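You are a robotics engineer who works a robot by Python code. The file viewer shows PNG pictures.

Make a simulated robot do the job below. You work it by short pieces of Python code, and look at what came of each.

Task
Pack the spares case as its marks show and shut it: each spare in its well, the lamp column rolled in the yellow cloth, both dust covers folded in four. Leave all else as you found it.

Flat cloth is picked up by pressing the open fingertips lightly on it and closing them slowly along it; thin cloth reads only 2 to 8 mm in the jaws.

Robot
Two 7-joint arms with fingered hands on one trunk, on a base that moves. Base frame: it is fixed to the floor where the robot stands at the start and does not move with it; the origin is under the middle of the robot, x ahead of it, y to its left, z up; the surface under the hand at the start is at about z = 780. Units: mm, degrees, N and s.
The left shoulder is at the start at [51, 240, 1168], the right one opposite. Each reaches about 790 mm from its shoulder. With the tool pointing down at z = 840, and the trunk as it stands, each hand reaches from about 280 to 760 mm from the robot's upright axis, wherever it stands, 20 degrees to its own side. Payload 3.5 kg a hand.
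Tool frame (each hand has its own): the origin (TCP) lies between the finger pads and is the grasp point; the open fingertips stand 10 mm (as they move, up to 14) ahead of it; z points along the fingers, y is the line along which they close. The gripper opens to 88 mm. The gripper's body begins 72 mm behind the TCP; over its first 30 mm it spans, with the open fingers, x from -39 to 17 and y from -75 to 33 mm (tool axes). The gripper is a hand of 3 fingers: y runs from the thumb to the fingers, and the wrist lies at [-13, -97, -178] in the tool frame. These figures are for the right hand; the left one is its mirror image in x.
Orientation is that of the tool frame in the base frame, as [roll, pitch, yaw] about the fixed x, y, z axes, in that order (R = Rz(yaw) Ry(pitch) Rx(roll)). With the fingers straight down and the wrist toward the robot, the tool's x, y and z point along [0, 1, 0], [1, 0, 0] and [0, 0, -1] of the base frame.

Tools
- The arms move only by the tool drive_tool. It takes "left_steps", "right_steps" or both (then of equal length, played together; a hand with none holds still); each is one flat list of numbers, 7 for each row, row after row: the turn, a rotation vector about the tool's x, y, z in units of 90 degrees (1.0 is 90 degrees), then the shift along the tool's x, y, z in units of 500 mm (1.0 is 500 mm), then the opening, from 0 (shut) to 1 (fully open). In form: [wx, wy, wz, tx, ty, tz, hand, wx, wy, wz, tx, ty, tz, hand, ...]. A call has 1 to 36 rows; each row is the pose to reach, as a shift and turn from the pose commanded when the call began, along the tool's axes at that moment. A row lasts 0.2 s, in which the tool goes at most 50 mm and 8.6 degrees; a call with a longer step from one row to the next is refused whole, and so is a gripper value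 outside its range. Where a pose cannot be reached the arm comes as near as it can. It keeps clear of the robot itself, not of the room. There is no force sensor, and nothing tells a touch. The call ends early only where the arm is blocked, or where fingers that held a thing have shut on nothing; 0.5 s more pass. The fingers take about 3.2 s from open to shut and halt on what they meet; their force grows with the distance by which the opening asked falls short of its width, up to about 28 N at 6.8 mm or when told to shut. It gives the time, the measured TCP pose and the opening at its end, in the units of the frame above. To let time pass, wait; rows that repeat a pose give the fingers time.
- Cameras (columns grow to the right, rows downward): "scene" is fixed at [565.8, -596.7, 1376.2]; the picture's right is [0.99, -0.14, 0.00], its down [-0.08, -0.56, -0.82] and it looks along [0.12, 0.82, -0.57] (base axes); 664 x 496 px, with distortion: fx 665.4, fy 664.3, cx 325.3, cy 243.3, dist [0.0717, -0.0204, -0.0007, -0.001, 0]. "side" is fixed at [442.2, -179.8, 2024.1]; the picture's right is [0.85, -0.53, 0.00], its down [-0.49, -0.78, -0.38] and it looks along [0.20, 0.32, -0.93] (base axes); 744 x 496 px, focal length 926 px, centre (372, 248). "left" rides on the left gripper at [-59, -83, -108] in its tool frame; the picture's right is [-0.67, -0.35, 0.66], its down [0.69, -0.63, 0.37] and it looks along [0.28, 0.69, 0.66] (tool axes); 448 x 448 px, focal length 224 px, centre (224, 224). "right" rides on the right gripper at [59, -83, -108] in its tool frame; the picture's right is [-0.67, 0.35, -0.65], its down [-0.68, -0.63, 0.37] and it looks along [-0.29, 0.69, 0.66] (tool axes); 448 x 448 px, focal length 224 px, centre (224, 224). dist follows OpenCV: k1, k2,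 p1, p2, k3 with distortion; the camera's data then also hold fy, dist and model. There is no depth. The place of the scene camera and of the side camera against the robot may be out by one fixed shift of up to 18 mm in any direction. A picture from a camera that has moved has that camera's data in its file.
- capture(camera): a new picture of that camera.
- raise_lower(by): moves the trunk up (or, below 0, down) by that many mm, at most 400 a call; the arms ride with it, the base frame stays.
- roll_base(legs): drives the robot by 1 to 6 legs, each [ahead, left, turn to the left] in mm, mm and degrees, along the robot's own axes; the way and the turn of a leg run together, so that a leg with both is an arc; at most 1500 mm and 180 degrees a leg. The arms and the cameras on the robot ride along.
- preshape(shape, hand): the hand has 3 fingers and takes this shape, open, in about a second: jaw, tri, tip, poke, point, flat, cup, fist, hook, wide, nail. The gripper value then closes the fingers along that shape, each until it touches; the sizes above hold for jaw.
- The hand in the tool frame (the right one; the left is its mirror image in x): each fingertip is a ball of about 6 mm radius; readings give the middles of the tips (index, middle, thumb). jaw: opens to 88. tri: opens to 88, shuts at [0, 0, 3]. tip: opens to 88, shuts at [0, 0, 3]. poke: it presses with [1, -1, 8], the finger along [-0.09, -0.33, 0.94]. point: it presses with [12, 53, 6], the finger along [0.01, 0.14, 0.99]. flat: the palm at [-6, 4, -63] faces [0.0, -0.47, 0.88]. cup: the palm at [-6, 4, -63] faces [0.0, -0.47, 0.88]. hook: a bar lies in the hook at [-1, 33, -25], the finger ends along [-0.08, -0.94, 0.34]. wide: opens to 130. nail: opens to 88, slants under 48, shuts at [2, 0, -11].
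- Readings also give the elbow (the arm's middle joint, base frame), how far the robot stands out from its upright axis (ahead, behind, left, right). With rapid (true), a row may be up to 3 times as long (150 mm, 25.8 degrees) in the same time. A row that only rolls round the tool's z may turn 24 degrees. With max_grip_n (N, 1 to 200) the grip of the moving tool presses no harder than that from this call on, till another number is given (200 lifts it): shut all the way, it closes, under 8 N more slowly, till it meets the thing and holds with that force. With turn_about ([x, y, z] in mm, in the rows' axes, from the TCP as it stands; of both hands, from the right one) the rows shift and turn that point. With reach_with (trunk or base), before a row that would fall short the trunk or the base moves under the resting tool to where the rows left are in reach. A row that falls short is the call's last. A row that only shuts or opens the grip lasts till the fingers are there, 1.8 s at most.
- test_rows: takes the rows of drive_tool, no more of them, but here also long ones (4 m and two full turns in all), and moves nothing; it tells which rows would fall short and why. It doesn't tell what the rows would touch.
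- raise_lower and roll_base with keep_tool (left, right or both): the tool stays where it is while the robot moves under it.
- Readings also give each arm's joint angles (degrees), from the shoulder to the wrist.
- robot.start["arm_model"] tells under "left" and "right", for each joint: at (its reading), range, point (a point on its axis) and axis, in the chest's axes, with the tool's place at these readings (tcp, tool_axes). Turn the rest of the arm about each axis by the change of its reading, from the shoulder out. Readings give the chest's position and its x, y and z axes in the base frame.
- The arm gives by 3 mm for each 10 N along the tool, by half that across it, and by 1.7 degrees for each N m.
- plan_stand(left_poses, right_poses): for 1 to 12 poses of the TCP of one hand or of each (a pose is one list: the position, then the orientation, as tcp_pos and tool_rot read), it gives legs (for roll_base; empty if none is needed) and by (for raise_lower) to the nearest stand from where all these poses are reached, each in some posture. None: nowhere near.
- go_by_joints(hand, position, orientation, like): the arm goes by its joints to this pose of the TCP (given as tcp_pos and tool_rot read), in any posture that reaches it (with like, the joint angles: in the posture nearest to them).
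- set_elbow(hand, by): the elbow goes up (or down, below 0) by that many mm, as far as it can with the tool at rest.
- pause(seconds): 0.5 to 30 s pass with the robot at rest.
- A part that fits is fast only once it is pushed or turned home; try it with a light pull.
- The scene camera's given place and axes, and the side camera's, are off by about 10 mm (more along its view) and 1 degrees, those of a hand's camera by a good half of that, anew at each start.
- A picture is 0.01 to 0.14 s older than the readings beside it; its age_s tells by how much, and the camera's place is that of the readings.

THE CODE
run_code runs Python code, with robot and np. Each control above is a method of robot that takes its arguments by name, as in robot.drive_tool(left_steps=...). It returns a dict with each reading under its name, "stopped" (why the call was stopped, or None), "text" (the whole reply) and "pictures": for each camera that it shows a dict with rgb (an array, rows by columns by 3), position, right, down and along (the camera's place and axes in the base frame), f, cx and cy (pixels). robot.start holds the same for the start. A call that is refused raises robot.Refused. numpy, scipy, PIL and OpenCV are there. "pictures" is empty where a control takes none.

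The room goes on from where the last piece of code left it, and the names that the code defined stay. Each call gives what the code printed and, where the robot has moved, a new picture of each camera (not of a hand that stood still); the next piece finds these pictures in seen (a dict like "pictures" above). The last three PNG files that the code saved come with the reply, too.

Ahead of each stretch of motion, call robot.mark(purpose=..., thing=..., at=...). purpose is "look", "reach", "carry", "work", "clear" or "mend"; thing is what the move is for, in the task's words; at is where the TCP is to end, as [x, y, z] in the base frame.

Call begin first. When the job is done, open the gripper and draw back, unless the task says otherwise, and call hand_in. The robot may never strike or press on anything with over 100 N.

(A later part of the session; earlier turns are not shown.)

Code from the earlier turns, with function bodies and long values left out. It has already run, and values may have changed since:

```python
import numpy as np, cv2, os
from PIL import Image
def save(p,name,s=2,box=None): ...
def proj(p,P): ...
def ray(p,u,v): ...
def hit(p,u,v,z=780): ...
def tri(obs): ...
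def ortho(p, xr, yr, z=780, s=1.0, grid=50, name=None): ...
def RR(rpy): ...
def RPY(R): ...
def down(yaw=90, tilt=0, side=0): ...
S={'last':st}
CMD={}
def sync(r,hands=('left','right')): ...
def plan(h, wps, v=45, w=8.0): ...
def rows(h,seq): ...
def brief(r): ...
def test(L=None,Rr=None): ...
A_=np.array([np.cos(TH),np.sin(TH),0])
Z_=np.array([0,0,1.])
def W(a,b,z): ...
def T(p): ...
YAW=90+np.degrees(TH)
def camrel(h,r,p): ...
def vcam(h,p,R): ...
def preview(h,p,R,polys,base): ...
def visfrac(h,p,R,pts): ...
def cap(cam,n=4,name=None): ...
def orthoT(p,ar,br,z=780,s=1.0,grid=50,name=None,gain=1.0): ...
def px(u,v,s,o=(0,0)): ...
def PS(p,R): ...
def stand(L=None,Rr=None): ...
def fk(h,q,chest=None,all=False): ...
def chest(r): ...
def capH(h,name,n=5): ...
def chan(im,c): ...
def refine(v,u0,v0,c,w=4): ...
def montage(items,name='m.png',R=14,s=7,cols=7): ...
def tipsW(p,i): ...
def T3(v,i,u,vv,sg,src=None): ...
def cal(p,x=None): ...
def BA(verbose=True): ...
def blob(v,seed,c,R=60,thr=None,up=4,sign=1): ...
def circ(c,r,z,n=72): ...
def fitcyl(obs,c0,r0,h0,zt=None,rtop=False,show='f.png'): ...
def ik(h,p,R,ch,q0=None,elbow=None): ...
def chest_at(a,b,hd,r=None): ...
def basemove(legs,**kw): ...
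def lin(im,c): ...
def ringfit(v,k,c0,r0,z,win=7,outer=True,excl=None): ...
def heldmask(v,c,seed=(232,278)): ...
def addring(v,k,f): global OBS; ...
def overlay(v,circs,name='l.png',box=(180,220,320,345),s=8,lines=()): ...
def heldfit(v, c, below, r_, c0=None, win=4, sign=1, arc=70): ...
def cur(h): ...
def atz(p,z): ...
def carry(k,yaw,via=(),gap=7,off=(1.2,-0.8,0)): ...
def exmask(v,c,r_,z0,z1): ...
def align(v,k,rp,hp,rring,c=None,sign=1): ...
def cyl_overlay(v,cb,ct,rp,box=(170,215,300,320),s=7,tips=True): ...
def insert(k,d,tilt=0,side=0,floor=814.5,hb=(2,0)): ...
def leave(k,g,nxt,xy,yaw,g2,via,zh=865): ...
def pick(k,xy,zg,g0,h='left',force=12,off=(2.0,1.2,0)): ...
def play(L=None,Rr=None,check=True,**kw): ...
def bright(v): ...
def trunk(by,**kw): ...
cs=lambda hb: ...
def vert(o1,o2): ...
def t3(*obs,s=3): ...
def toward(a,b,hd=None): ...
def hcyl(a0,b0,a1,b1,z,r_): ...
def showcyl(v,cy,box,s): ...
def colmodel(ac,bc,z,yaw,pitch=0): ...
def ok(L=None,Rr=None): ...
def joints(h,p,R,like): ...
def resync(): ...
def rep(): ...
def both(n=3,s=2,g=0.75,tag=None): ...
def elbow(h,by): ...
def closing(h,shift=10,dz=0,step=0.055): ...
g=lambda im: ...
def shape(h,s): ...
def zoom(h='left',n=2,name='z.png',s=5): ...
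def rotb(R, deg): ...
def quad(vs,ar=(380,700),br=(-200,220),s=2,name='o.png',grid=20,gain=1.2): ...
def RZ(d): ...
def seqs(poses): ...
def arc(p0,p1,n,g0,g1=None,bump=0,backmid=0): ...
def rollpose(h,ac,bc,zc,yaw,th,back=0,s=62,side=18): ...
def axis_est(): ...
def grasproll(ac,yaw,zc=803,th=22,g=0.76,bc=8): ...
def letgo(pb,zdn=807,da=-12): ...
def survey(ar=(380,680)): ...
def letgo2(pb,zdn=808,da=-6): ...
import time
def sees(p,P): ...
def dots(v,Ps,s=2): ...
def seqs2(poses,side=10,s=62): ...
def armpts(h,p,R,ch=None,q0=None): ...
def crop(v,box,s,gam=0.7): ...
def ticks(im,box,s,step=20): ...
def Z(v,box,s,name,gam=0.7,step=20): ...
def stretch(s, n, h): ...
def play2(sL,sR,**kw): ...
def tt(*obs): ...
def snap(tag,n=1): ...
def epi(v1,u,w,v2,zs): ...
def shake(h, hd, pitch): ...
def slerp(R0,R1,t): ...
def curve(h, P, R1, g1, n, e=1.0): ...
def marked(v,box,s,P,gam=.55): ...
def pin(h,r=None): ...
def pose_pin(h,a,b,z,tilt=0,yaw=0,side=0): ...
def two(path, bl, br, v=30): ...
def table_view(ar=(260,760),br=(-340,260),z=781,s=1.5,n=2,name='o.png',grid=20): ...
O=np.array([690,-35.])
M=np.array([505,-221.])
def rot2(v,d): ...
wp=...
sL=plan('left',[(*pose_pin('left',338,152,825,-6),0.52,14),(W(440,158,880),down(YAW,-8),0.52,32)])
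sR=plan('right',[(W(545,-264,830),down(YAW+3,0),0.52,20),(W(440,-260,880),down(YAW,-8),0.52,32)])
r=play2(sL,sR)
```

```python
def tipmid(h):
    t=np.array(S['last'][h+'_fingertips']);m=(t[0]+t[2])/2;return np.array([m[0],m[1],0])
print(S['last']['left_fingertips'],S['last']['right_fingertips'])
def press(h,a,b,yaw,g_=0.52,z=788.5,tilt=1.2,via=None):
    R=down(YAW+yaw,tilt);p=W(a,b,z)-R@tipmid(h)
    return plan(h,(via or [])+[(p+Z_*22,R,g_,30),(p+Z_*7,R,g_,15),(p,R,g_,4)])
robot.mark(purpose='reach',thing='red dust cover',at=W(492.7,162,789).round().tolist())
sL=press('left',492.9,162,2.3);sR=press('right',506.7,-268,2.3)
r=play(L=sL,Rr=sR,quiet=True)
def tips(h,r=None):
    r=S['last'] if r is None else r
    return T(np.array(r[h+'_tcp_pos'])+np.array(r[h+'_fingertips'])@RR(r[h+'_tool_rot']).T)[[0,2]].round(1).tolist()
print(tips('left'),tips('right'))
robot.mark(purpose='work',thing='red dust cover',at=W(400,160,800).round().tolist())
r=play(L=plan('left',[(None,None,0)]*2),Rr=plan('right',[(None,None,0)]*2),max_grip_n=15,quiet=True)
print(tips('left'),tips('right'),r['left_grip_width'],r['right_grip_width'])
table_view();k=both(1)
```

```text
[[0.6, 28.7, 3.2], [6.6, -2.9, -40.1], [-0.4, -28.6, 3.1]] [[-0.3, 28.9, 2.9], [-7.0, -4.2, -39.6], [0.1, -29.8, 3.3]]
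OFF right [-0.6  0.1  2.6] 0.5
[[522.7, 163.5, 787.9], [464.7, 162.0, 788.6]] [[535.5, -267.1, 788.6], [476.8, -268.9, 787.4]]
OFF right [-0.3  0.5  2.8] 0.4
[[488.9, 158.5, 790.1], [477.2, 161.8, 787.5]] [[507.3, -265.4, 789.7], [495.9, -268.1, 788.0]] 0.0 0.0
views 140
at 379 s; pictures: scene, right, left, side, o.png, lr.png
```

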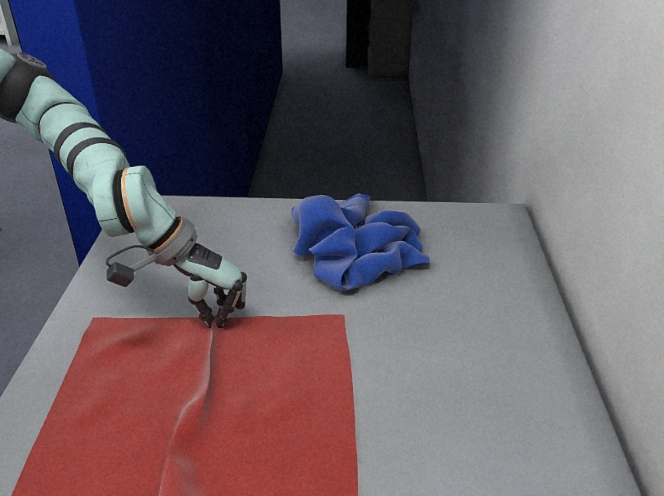

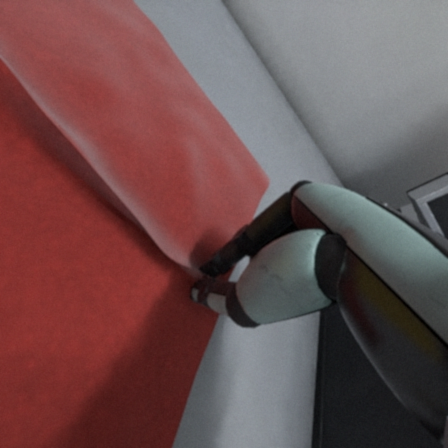

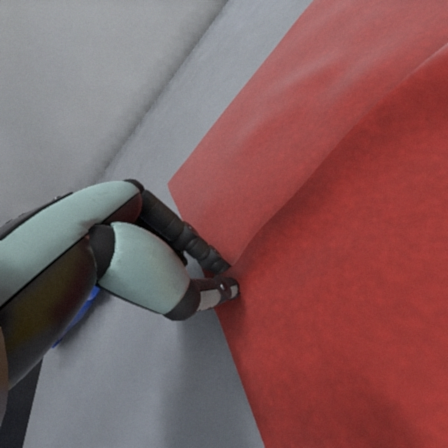

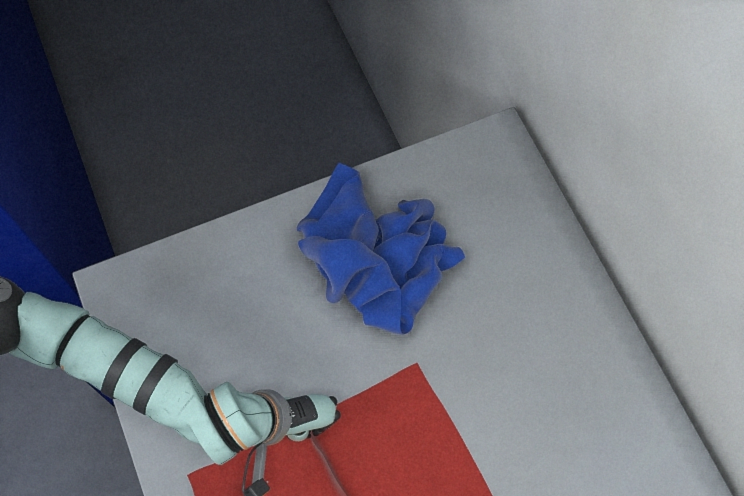

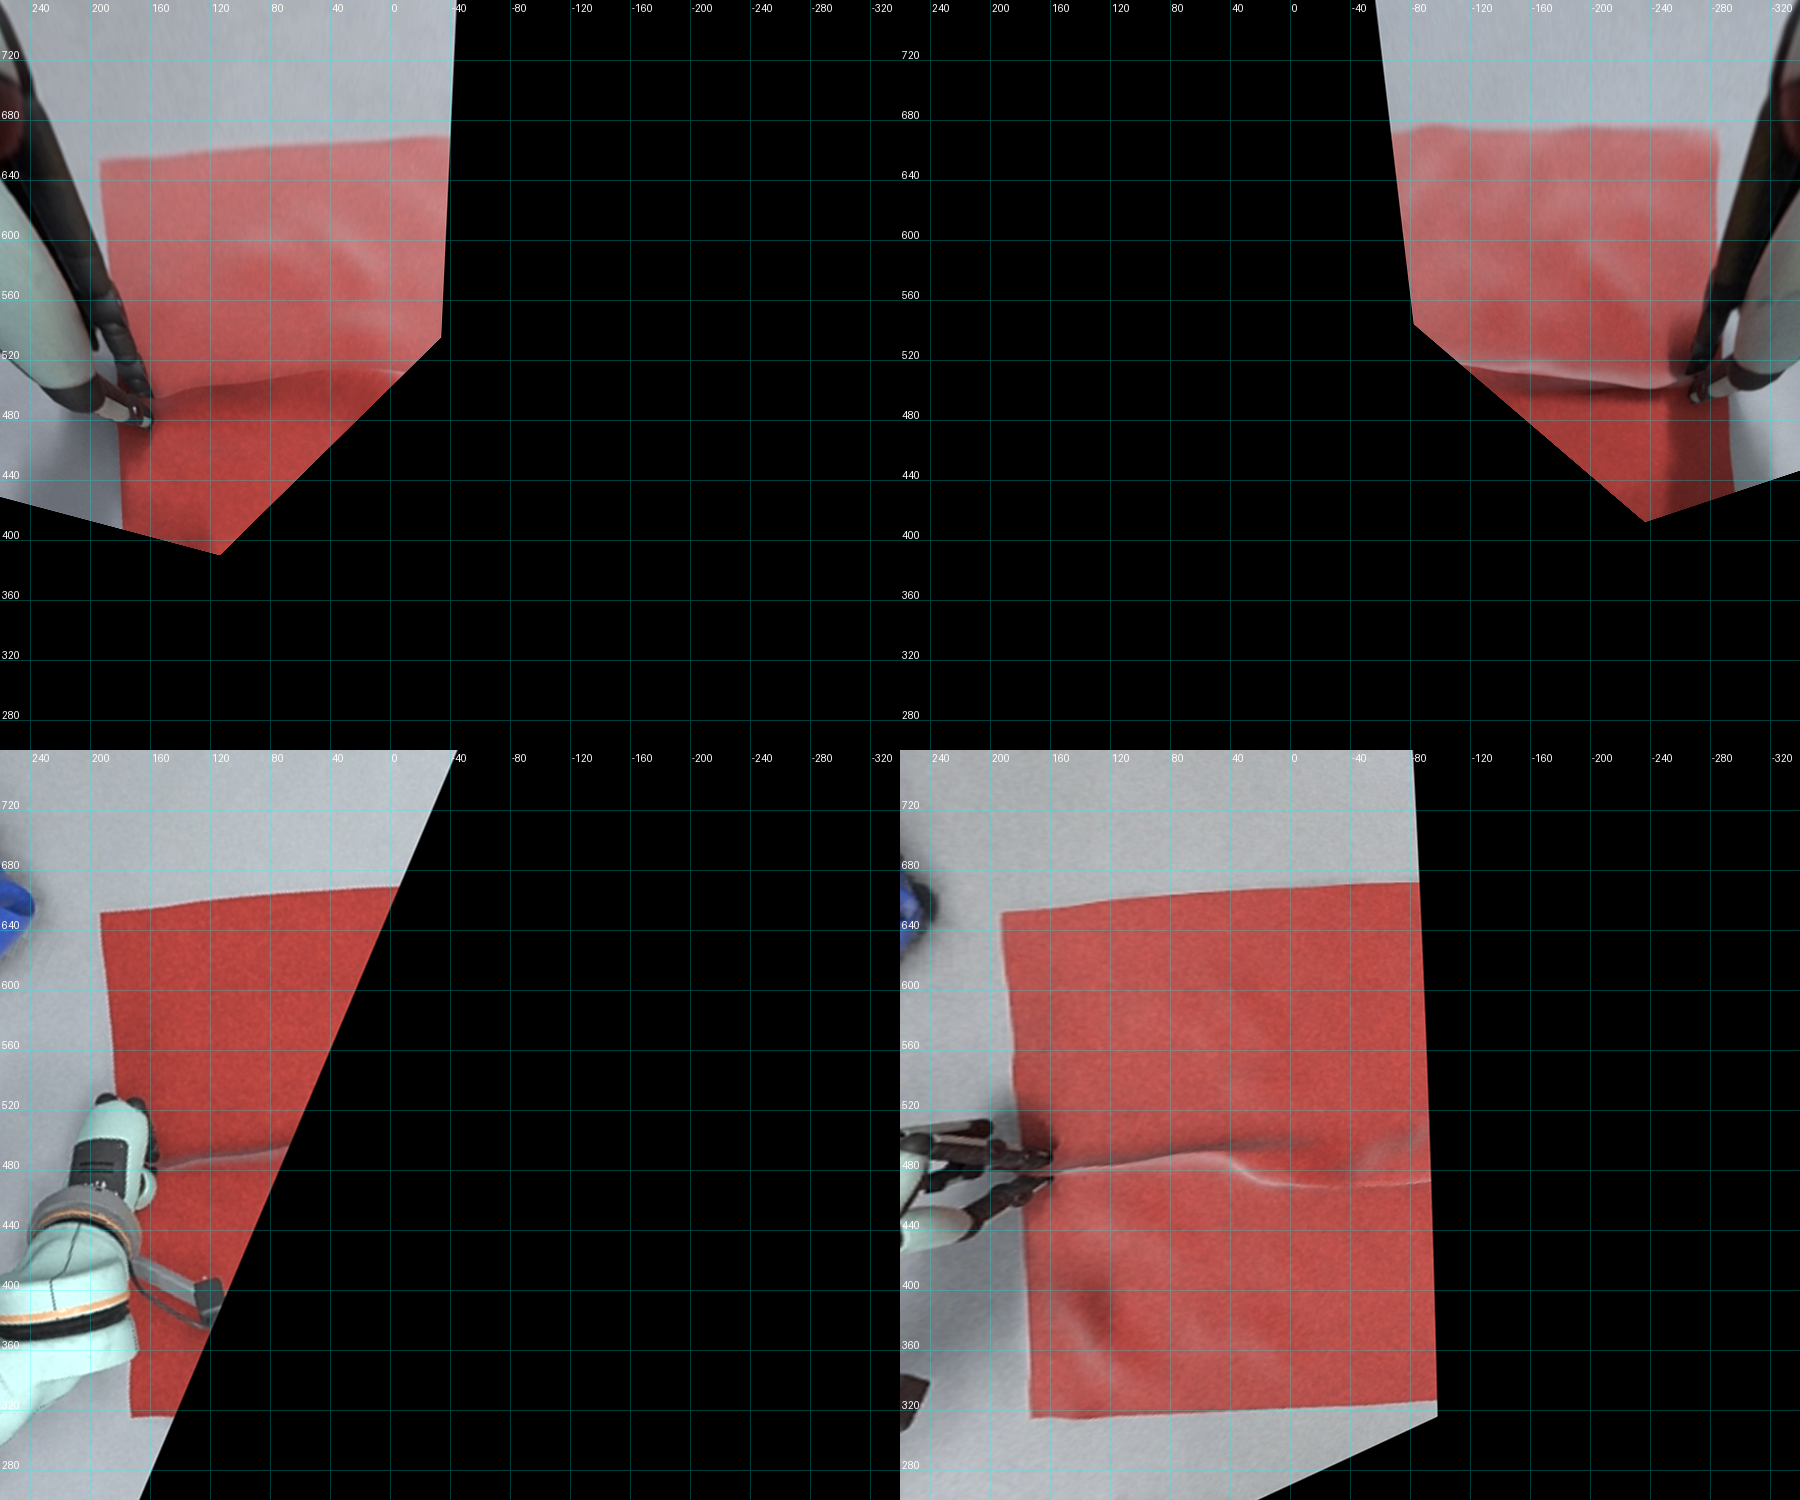

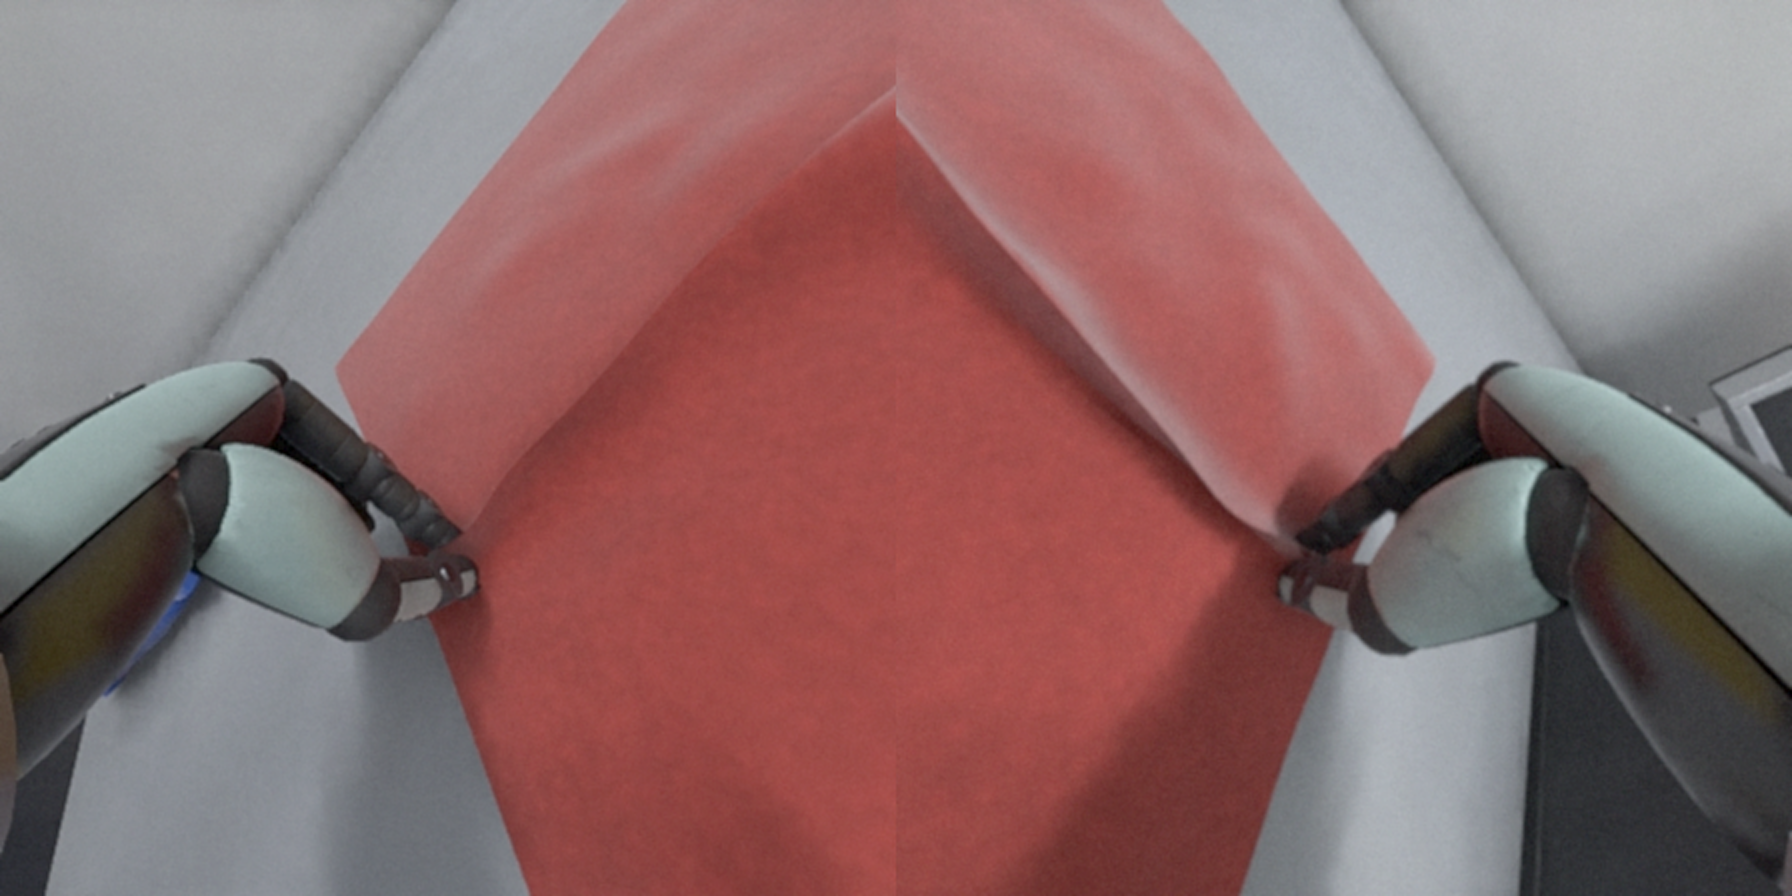

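```python
def pinoff(h):
    t=np.array(S['last'][h+'_fingertips']);return (t[0]+t[2])/2
def pose_pin(h,a,b,z,tilt=0,yaw=0,side=0,off=None):
    R=down(YAW+yaw,tilt,side*(1 if h=='right' else -1));return W(a,b,z)-R@(pinoff(h) if off is None else off),R
sL=plan('left',[(CMD['left'][0]+Z_*14,None,0,7),(CMD['left'][0]+Z_*45+A_*8,None,0,16)]);sR=plan('right',[(CMD['right'][0]+Z_*14,None,0,7),(CMD['right'][0]+Z_*45+A_*4,None,0,16)])
r=play(L=sL,Rr=sR,quiet=True);print(r['left_fingertips'],r['right_fingertips'],tips('left'),tips('right'))
k=both(1)
```

```text
[[-3.4, -6.2, -0.4], [6.8, -1.6, -48.6], [0.5, -16.3, 2.3]] [[1.8, 0.3, 3.0], [-6.8, -2.1, -49.6], [0.3, -10.8, 3.0]] [[495.9, 158.5, 832.8], [485.7, 162.0, 829.9]] [[511.3, -265.8, 830.3], [500.2, -267.7, 830.1]]
views 141
at 381 s; pictures: scene, right, left, side, lr.png
```

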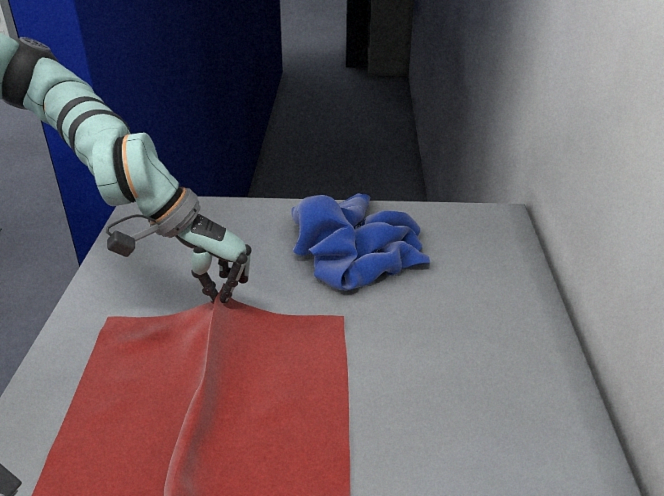

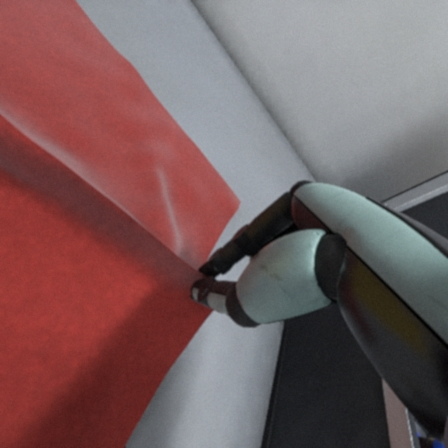

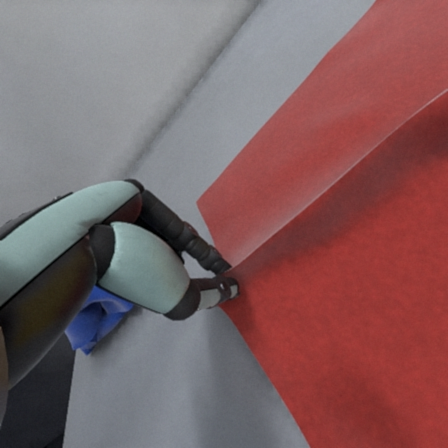

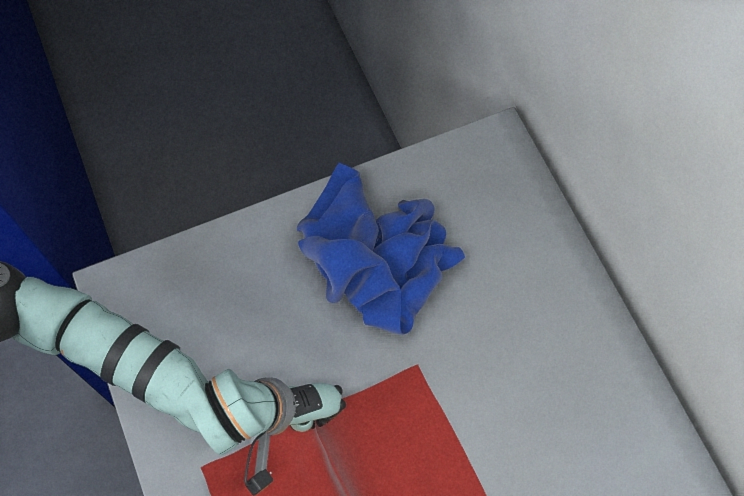

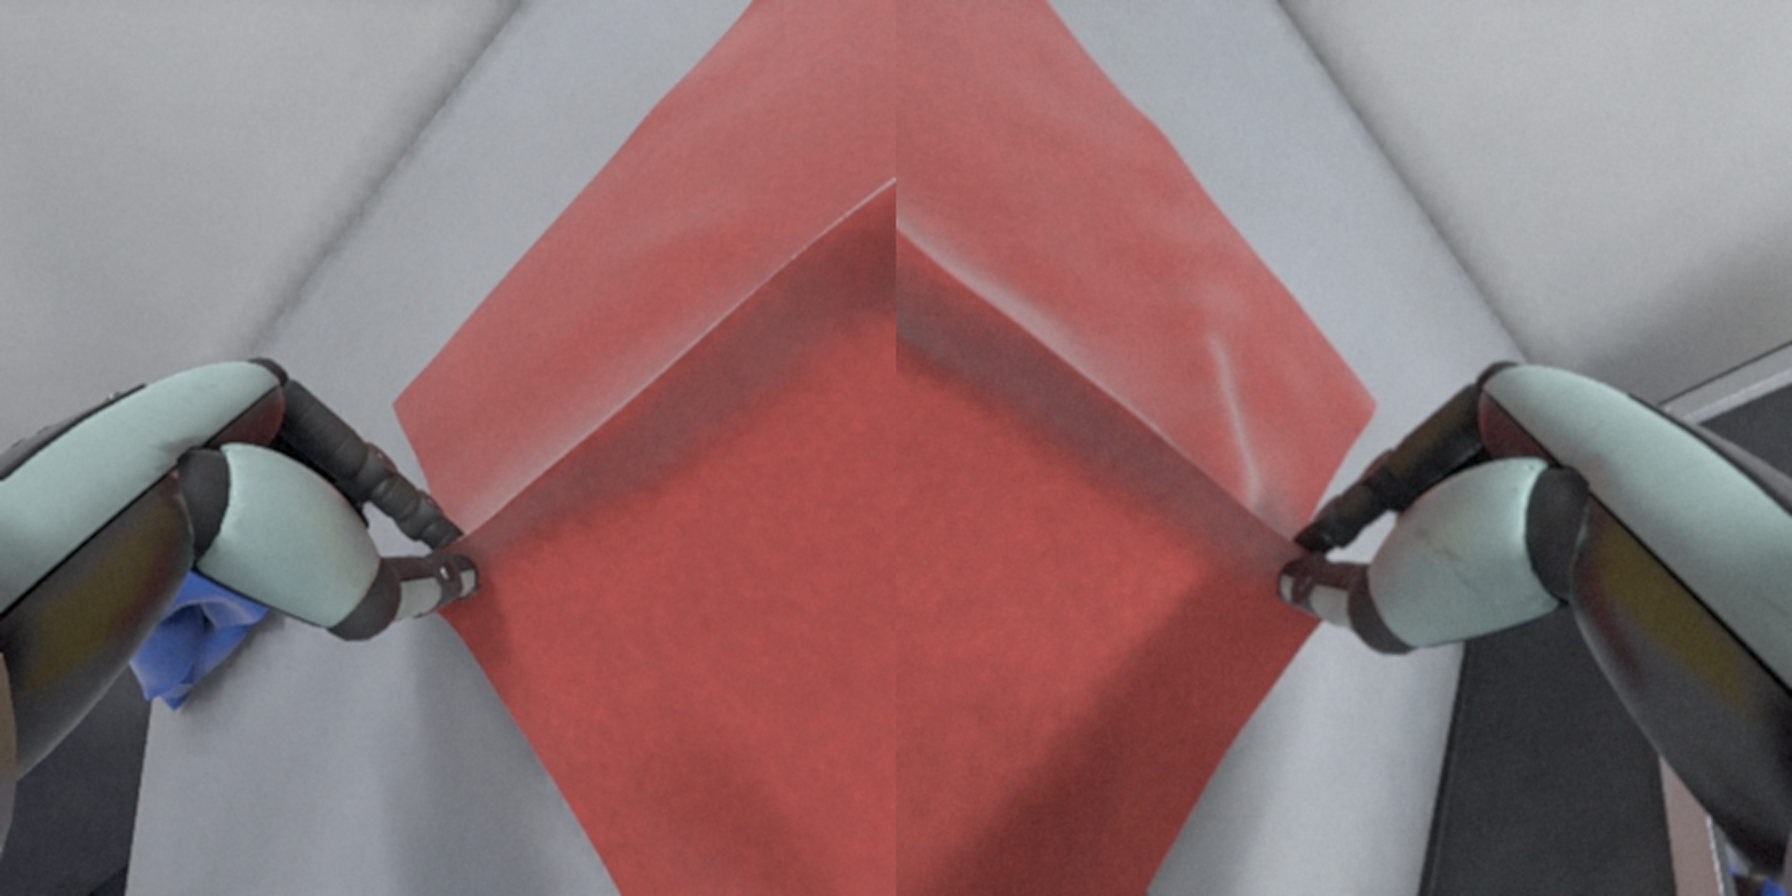

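```python
sL,sR=two([(530,890,4,22),(570,950,8,22),(610,992,12,20)],161,-268)
r=play(L=sL,Rr=sR,quiet=True);print(tips('left'),tips('right'))
k=both(1)
```

```text
[[615.4, 158.6, 993.0], [606.1, 162.6, 988.3]] [[615.6, -266.5, 993.4], [605.4, -268.9, 991.3]]
views 142
at 387 s; pictures: scene, right, left, side, lr.png
```

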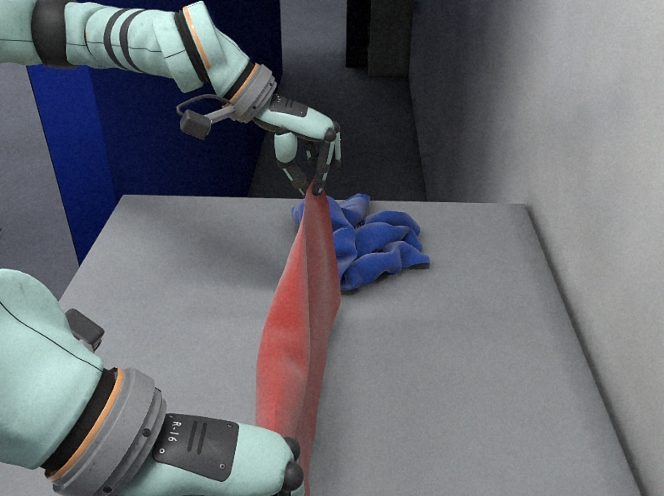

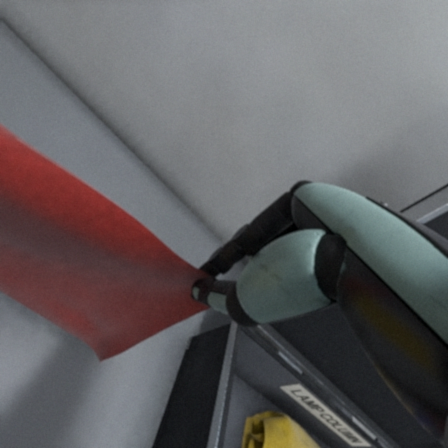

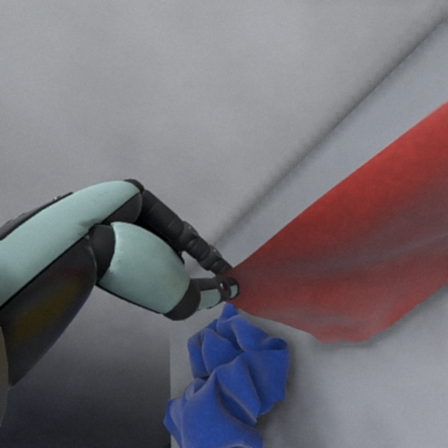

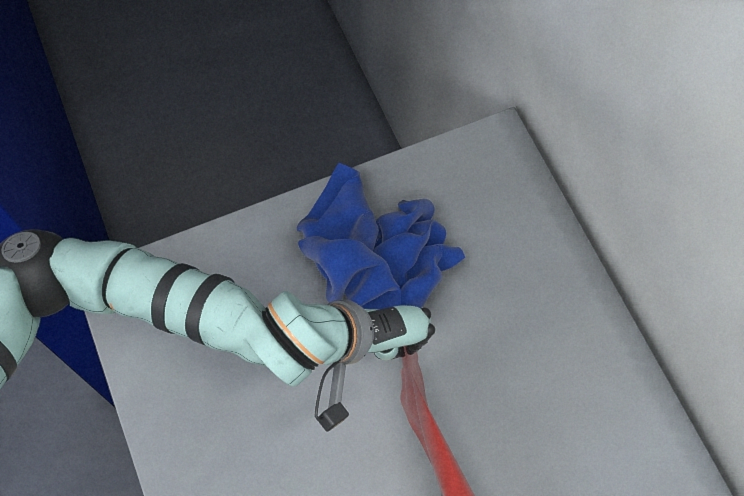

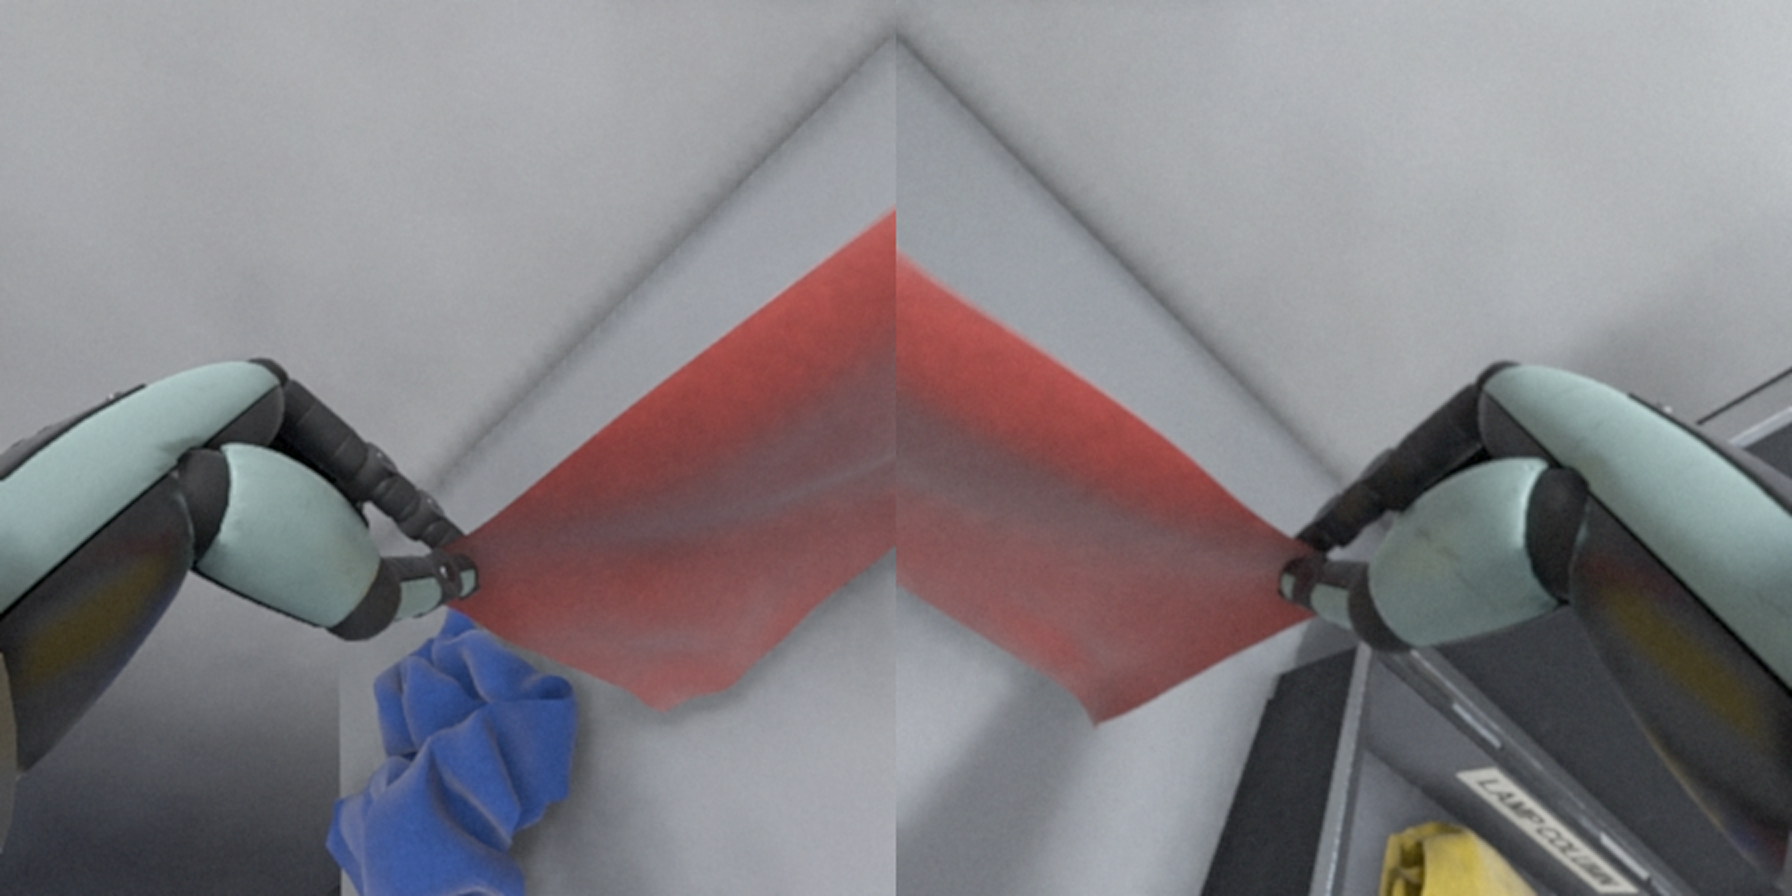

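```python
sL,sR=two([(596,962,10,17),(550,938,8,17),(480,876,3,20),(415,815,-2,20),(392,797,-3,12)],161,-268)
r=play(L=sL,Rr=sR,quiet=True);print(tips('left'),tips('right'),T(np.array(r['right_elbow'])).round())
table_view(ar=(300,680))
```

```text
[[397.6, 159.0, 796.9], [387.3, 162.9, 794.8]] [[396.9, -266.1, 796.5], [386.4, -268.5, 797.2]] [ 197. -543. 1018.]
at 393 s; pictures: scene, right, left, side, o.png
```

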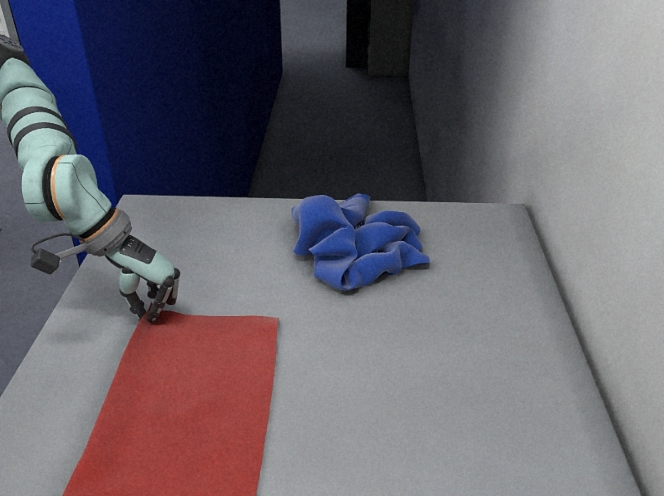

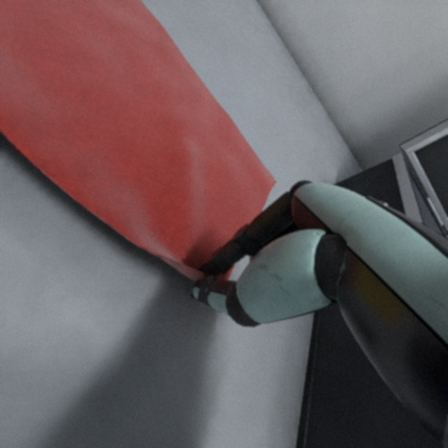

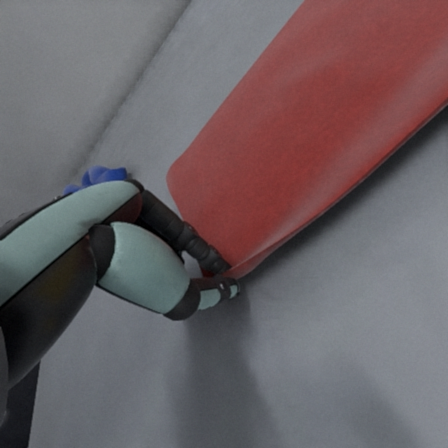

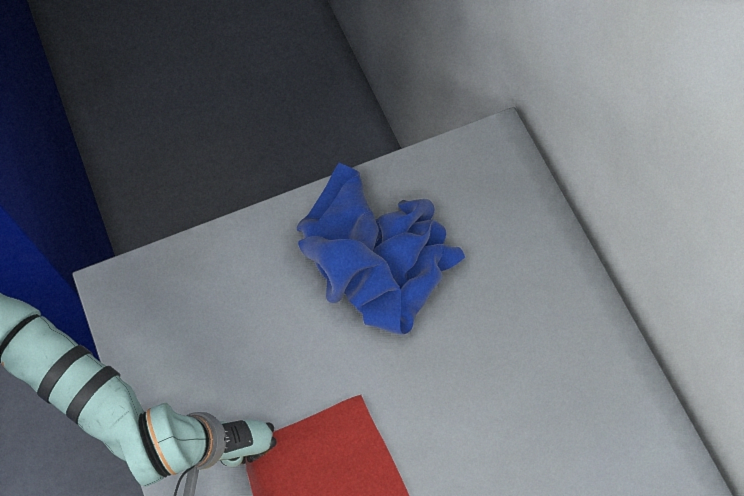

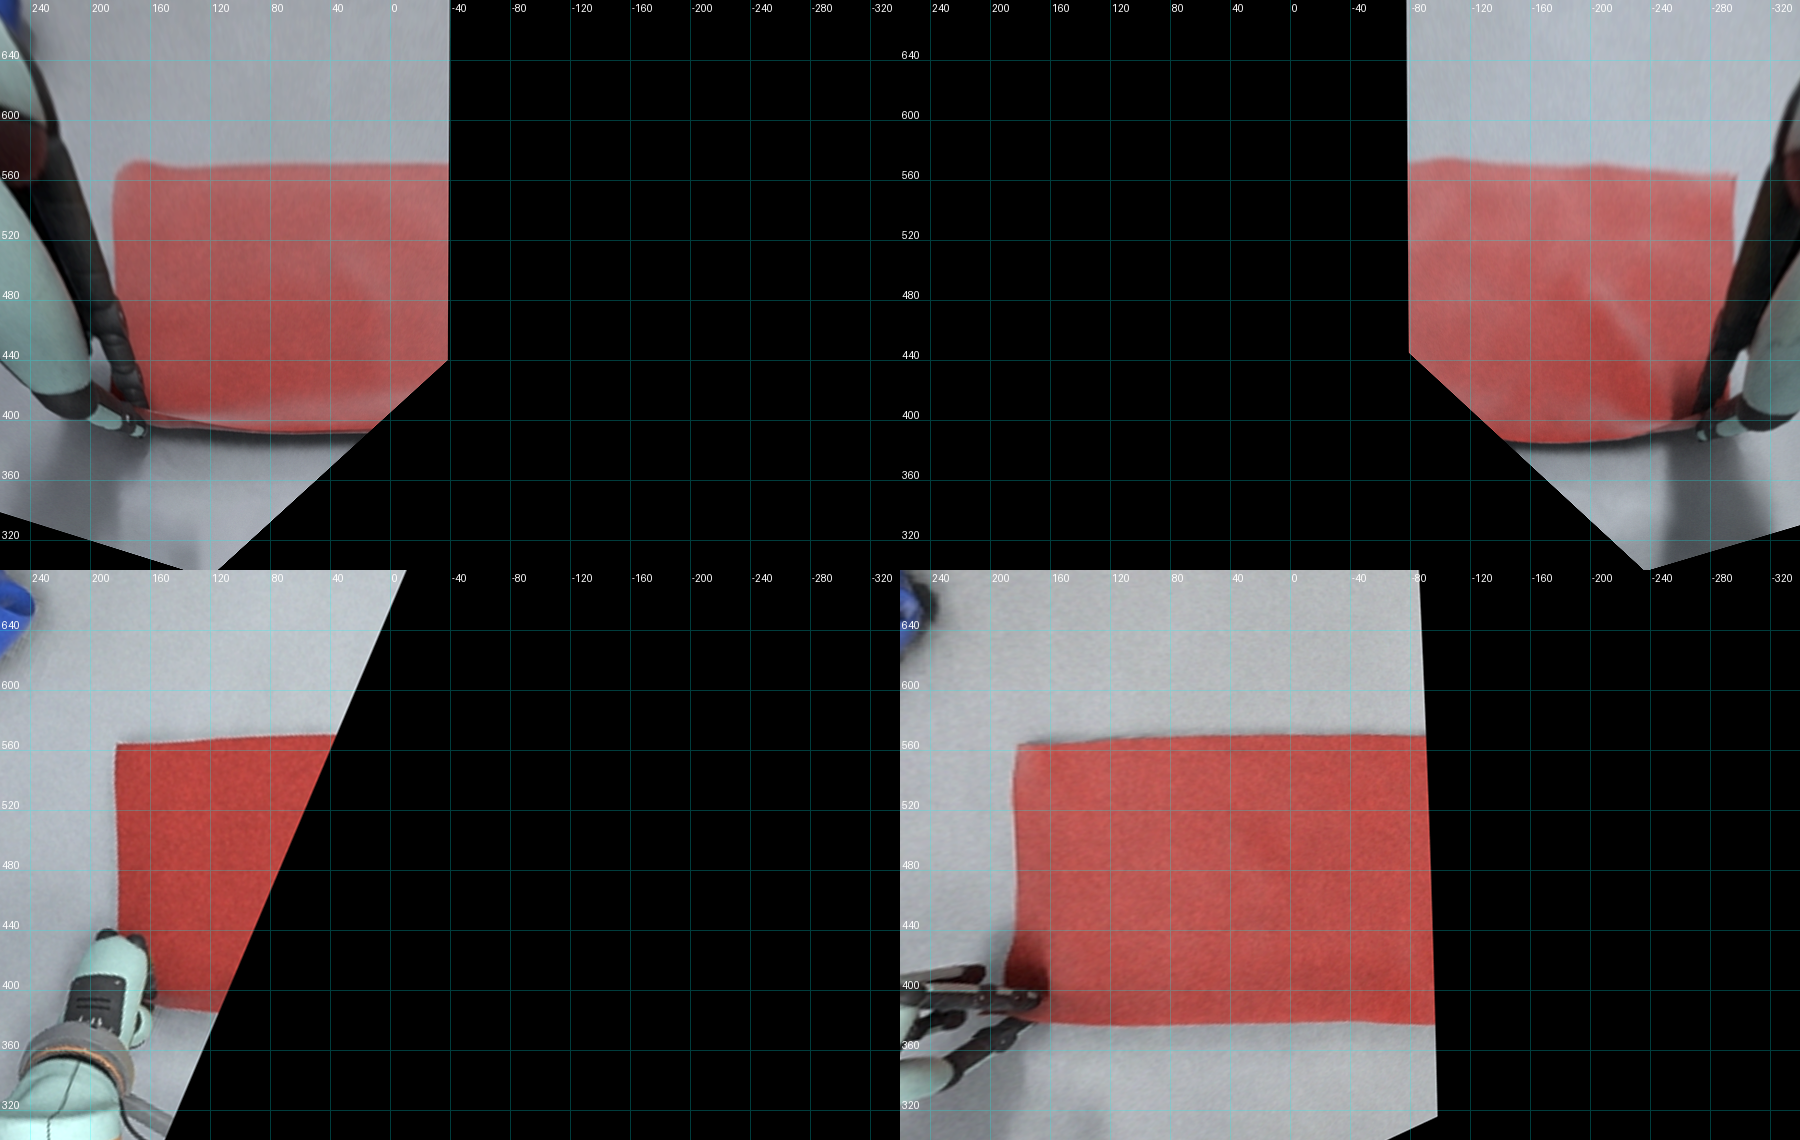

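```python
robot.mark(purpose='reach',thing='red dust cover',at=W(532,-56,790).round().tolist())
r=play(L=plan('left',[(CMD['left'][0]+Z_*2-A_*6,None,0.4)]),Rr=plan('right',[(CMD['right'][0]+Z_*2-A_*6,None,0.4)]),quiet=True)
sL=plan('left',[(CMD['left'][0]+Z_*25,None,0.52,13)]);sR=plan('right',[(CMD['right'][0]+Z_*25,None,0.52,13)])
sv={h:list(CMD[h]) for h in CMD}
CMD['left']=list(sL[-1]);CMD['right']=list(sR[-1])
cL=curve('left',[W(450,150,880),W(532,-20,880),W(532,-45,850)],down(YAW-90,1.2),0.56,12)
cR=curve('right',[W(410,-250,880),W(415,-90,880),W(415,-66,850)],down(YAW+90,1.2),0.56,12)
CMD.update(sv)
print(ok(L=sL+cL,Rr=sR+cR))
r=play(L=sL+cL,Rr=sR+cR);print(T(np.array(r['left_elbow'])).round(),T(np.array(r['right_elbow'])).round())
table_view(ar=(300,680),z=783)
```

```text
True
t=397.5 stop=None
 left: [516.8, -132.6, 849.4] [178.5, 0.0, -9.8] w=49.3 el=[361.0, 186.0, 1058.0] q=[62.6, 32.3, -57.4, 71.9, 113.5, -70.7, -33.7]
 right: [398.5, -133.2, 850.4] [178.6, 0.0, 170.4] w=47.9 el=[248.0, -482.0, 1062.0] q=[62.1, 37.6, -69.5, 101.5, 92.4, -57.2, -5.0]
 base=[-4.6, -89.5, -8.9] chest=[1.1, -87.3, 1181.7] trunk=[-258.0, 197.0]
[ 325.  243. 1058.] [ 324. -434. 1062.]
at 398 s; pictures: scene, right, left, side, o.png
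```

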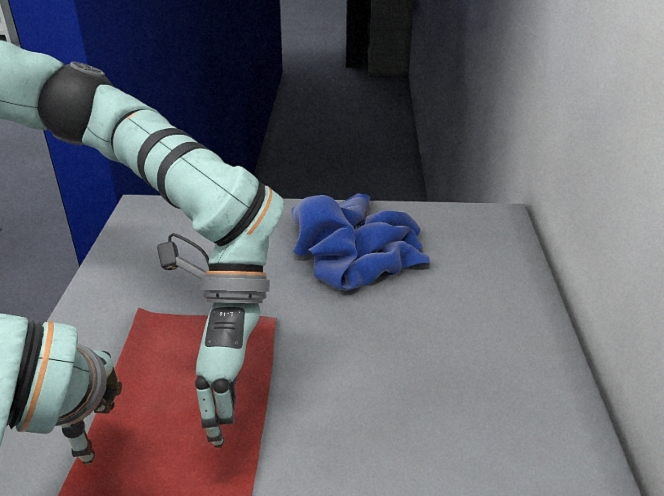

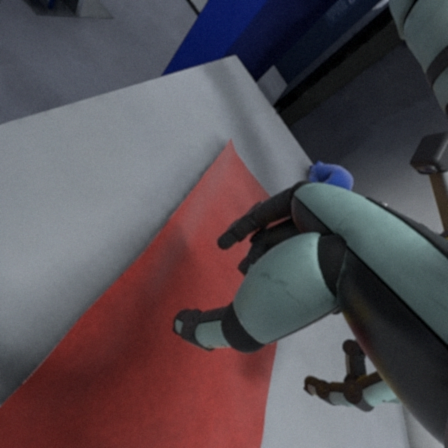

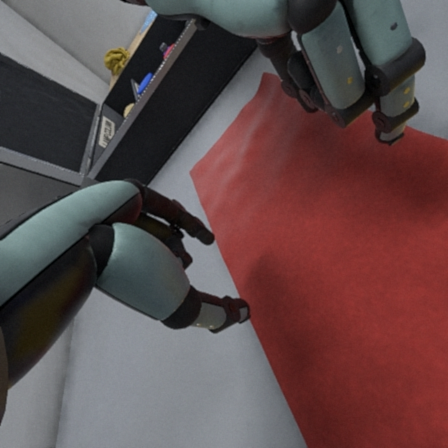

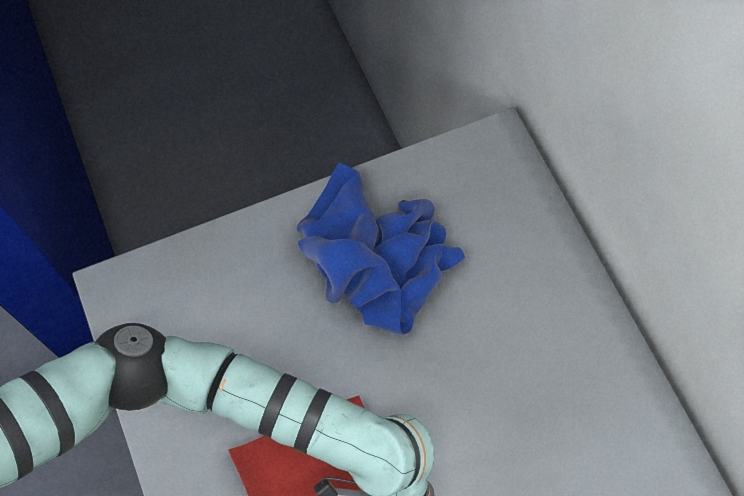

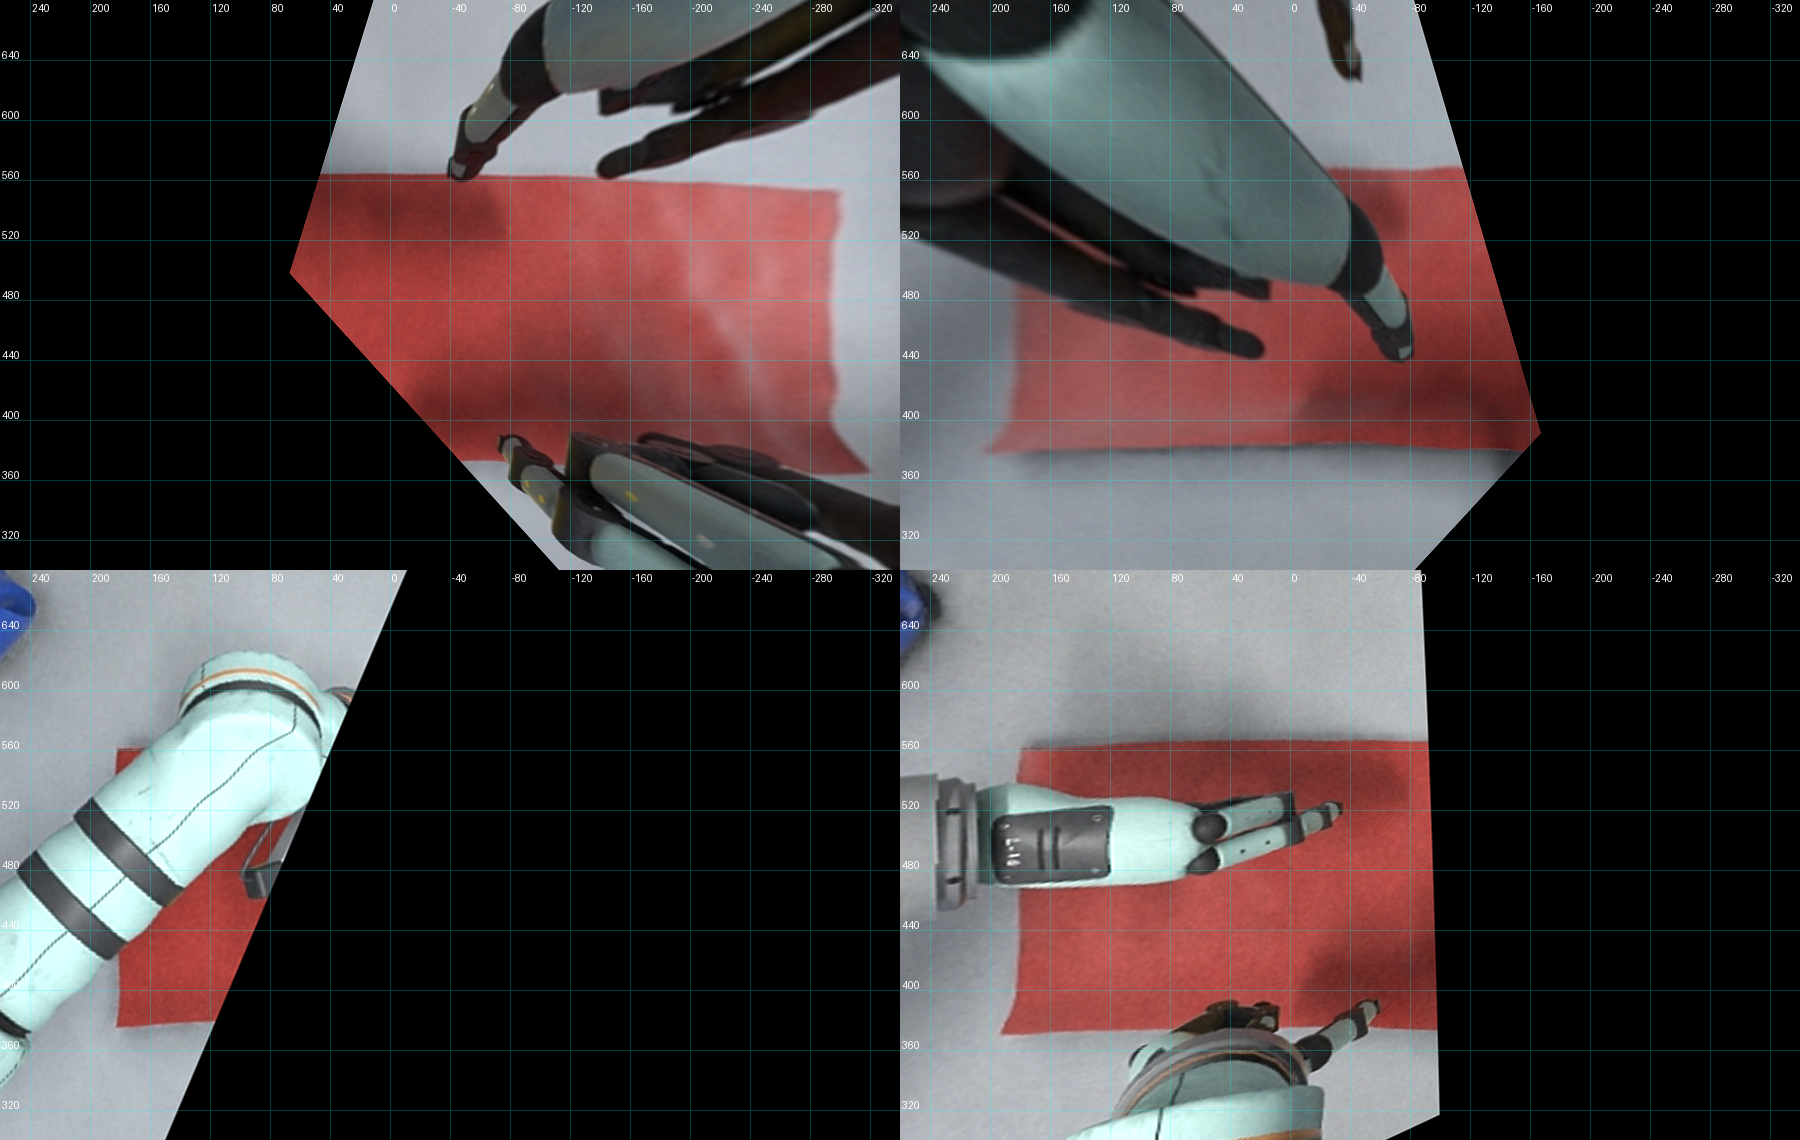

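```python
sL=press('left',536,-56.5,-90,0.56,z=789);sR=press('right',414,-56.5,90,0.56,z=789)
r=play2(sL,sR,quiet=True);print(tips('left'),tips('right'))
robot.mark(purpose='work',thing='red dust cover',at=W(536,-56,1040).round().tolist())
r=play(L=plan('left',[(None,None,0)]*2),Rr=plan('right',[(None,None,0)]*2),max_grip_n=15,quiet=True)
print(tips('left'),tips('right'),r['left_grip_width'],r['right_grip_width'])
table_view(ar=(300,680),z=783);k=both(1)
```

```text
OFF left [ 0.1 -1.3  2.4] 0.2
[[535.8, -88.2, 789.0], [536.8, -26.5, 788.4]] [[413.6, -25.8, 787.9], [414.2, -87.1, 788.5]]
[[532.8, -53.0, 789.7], [535.3, -39.8, 788.3]] [[411.0, -55.8, 789.9], [412.8, -68.3, 788.0]] 0.6 0.0
views 143
at 403 s; pictures: scene, right, left, side, o.png, lr.png
```

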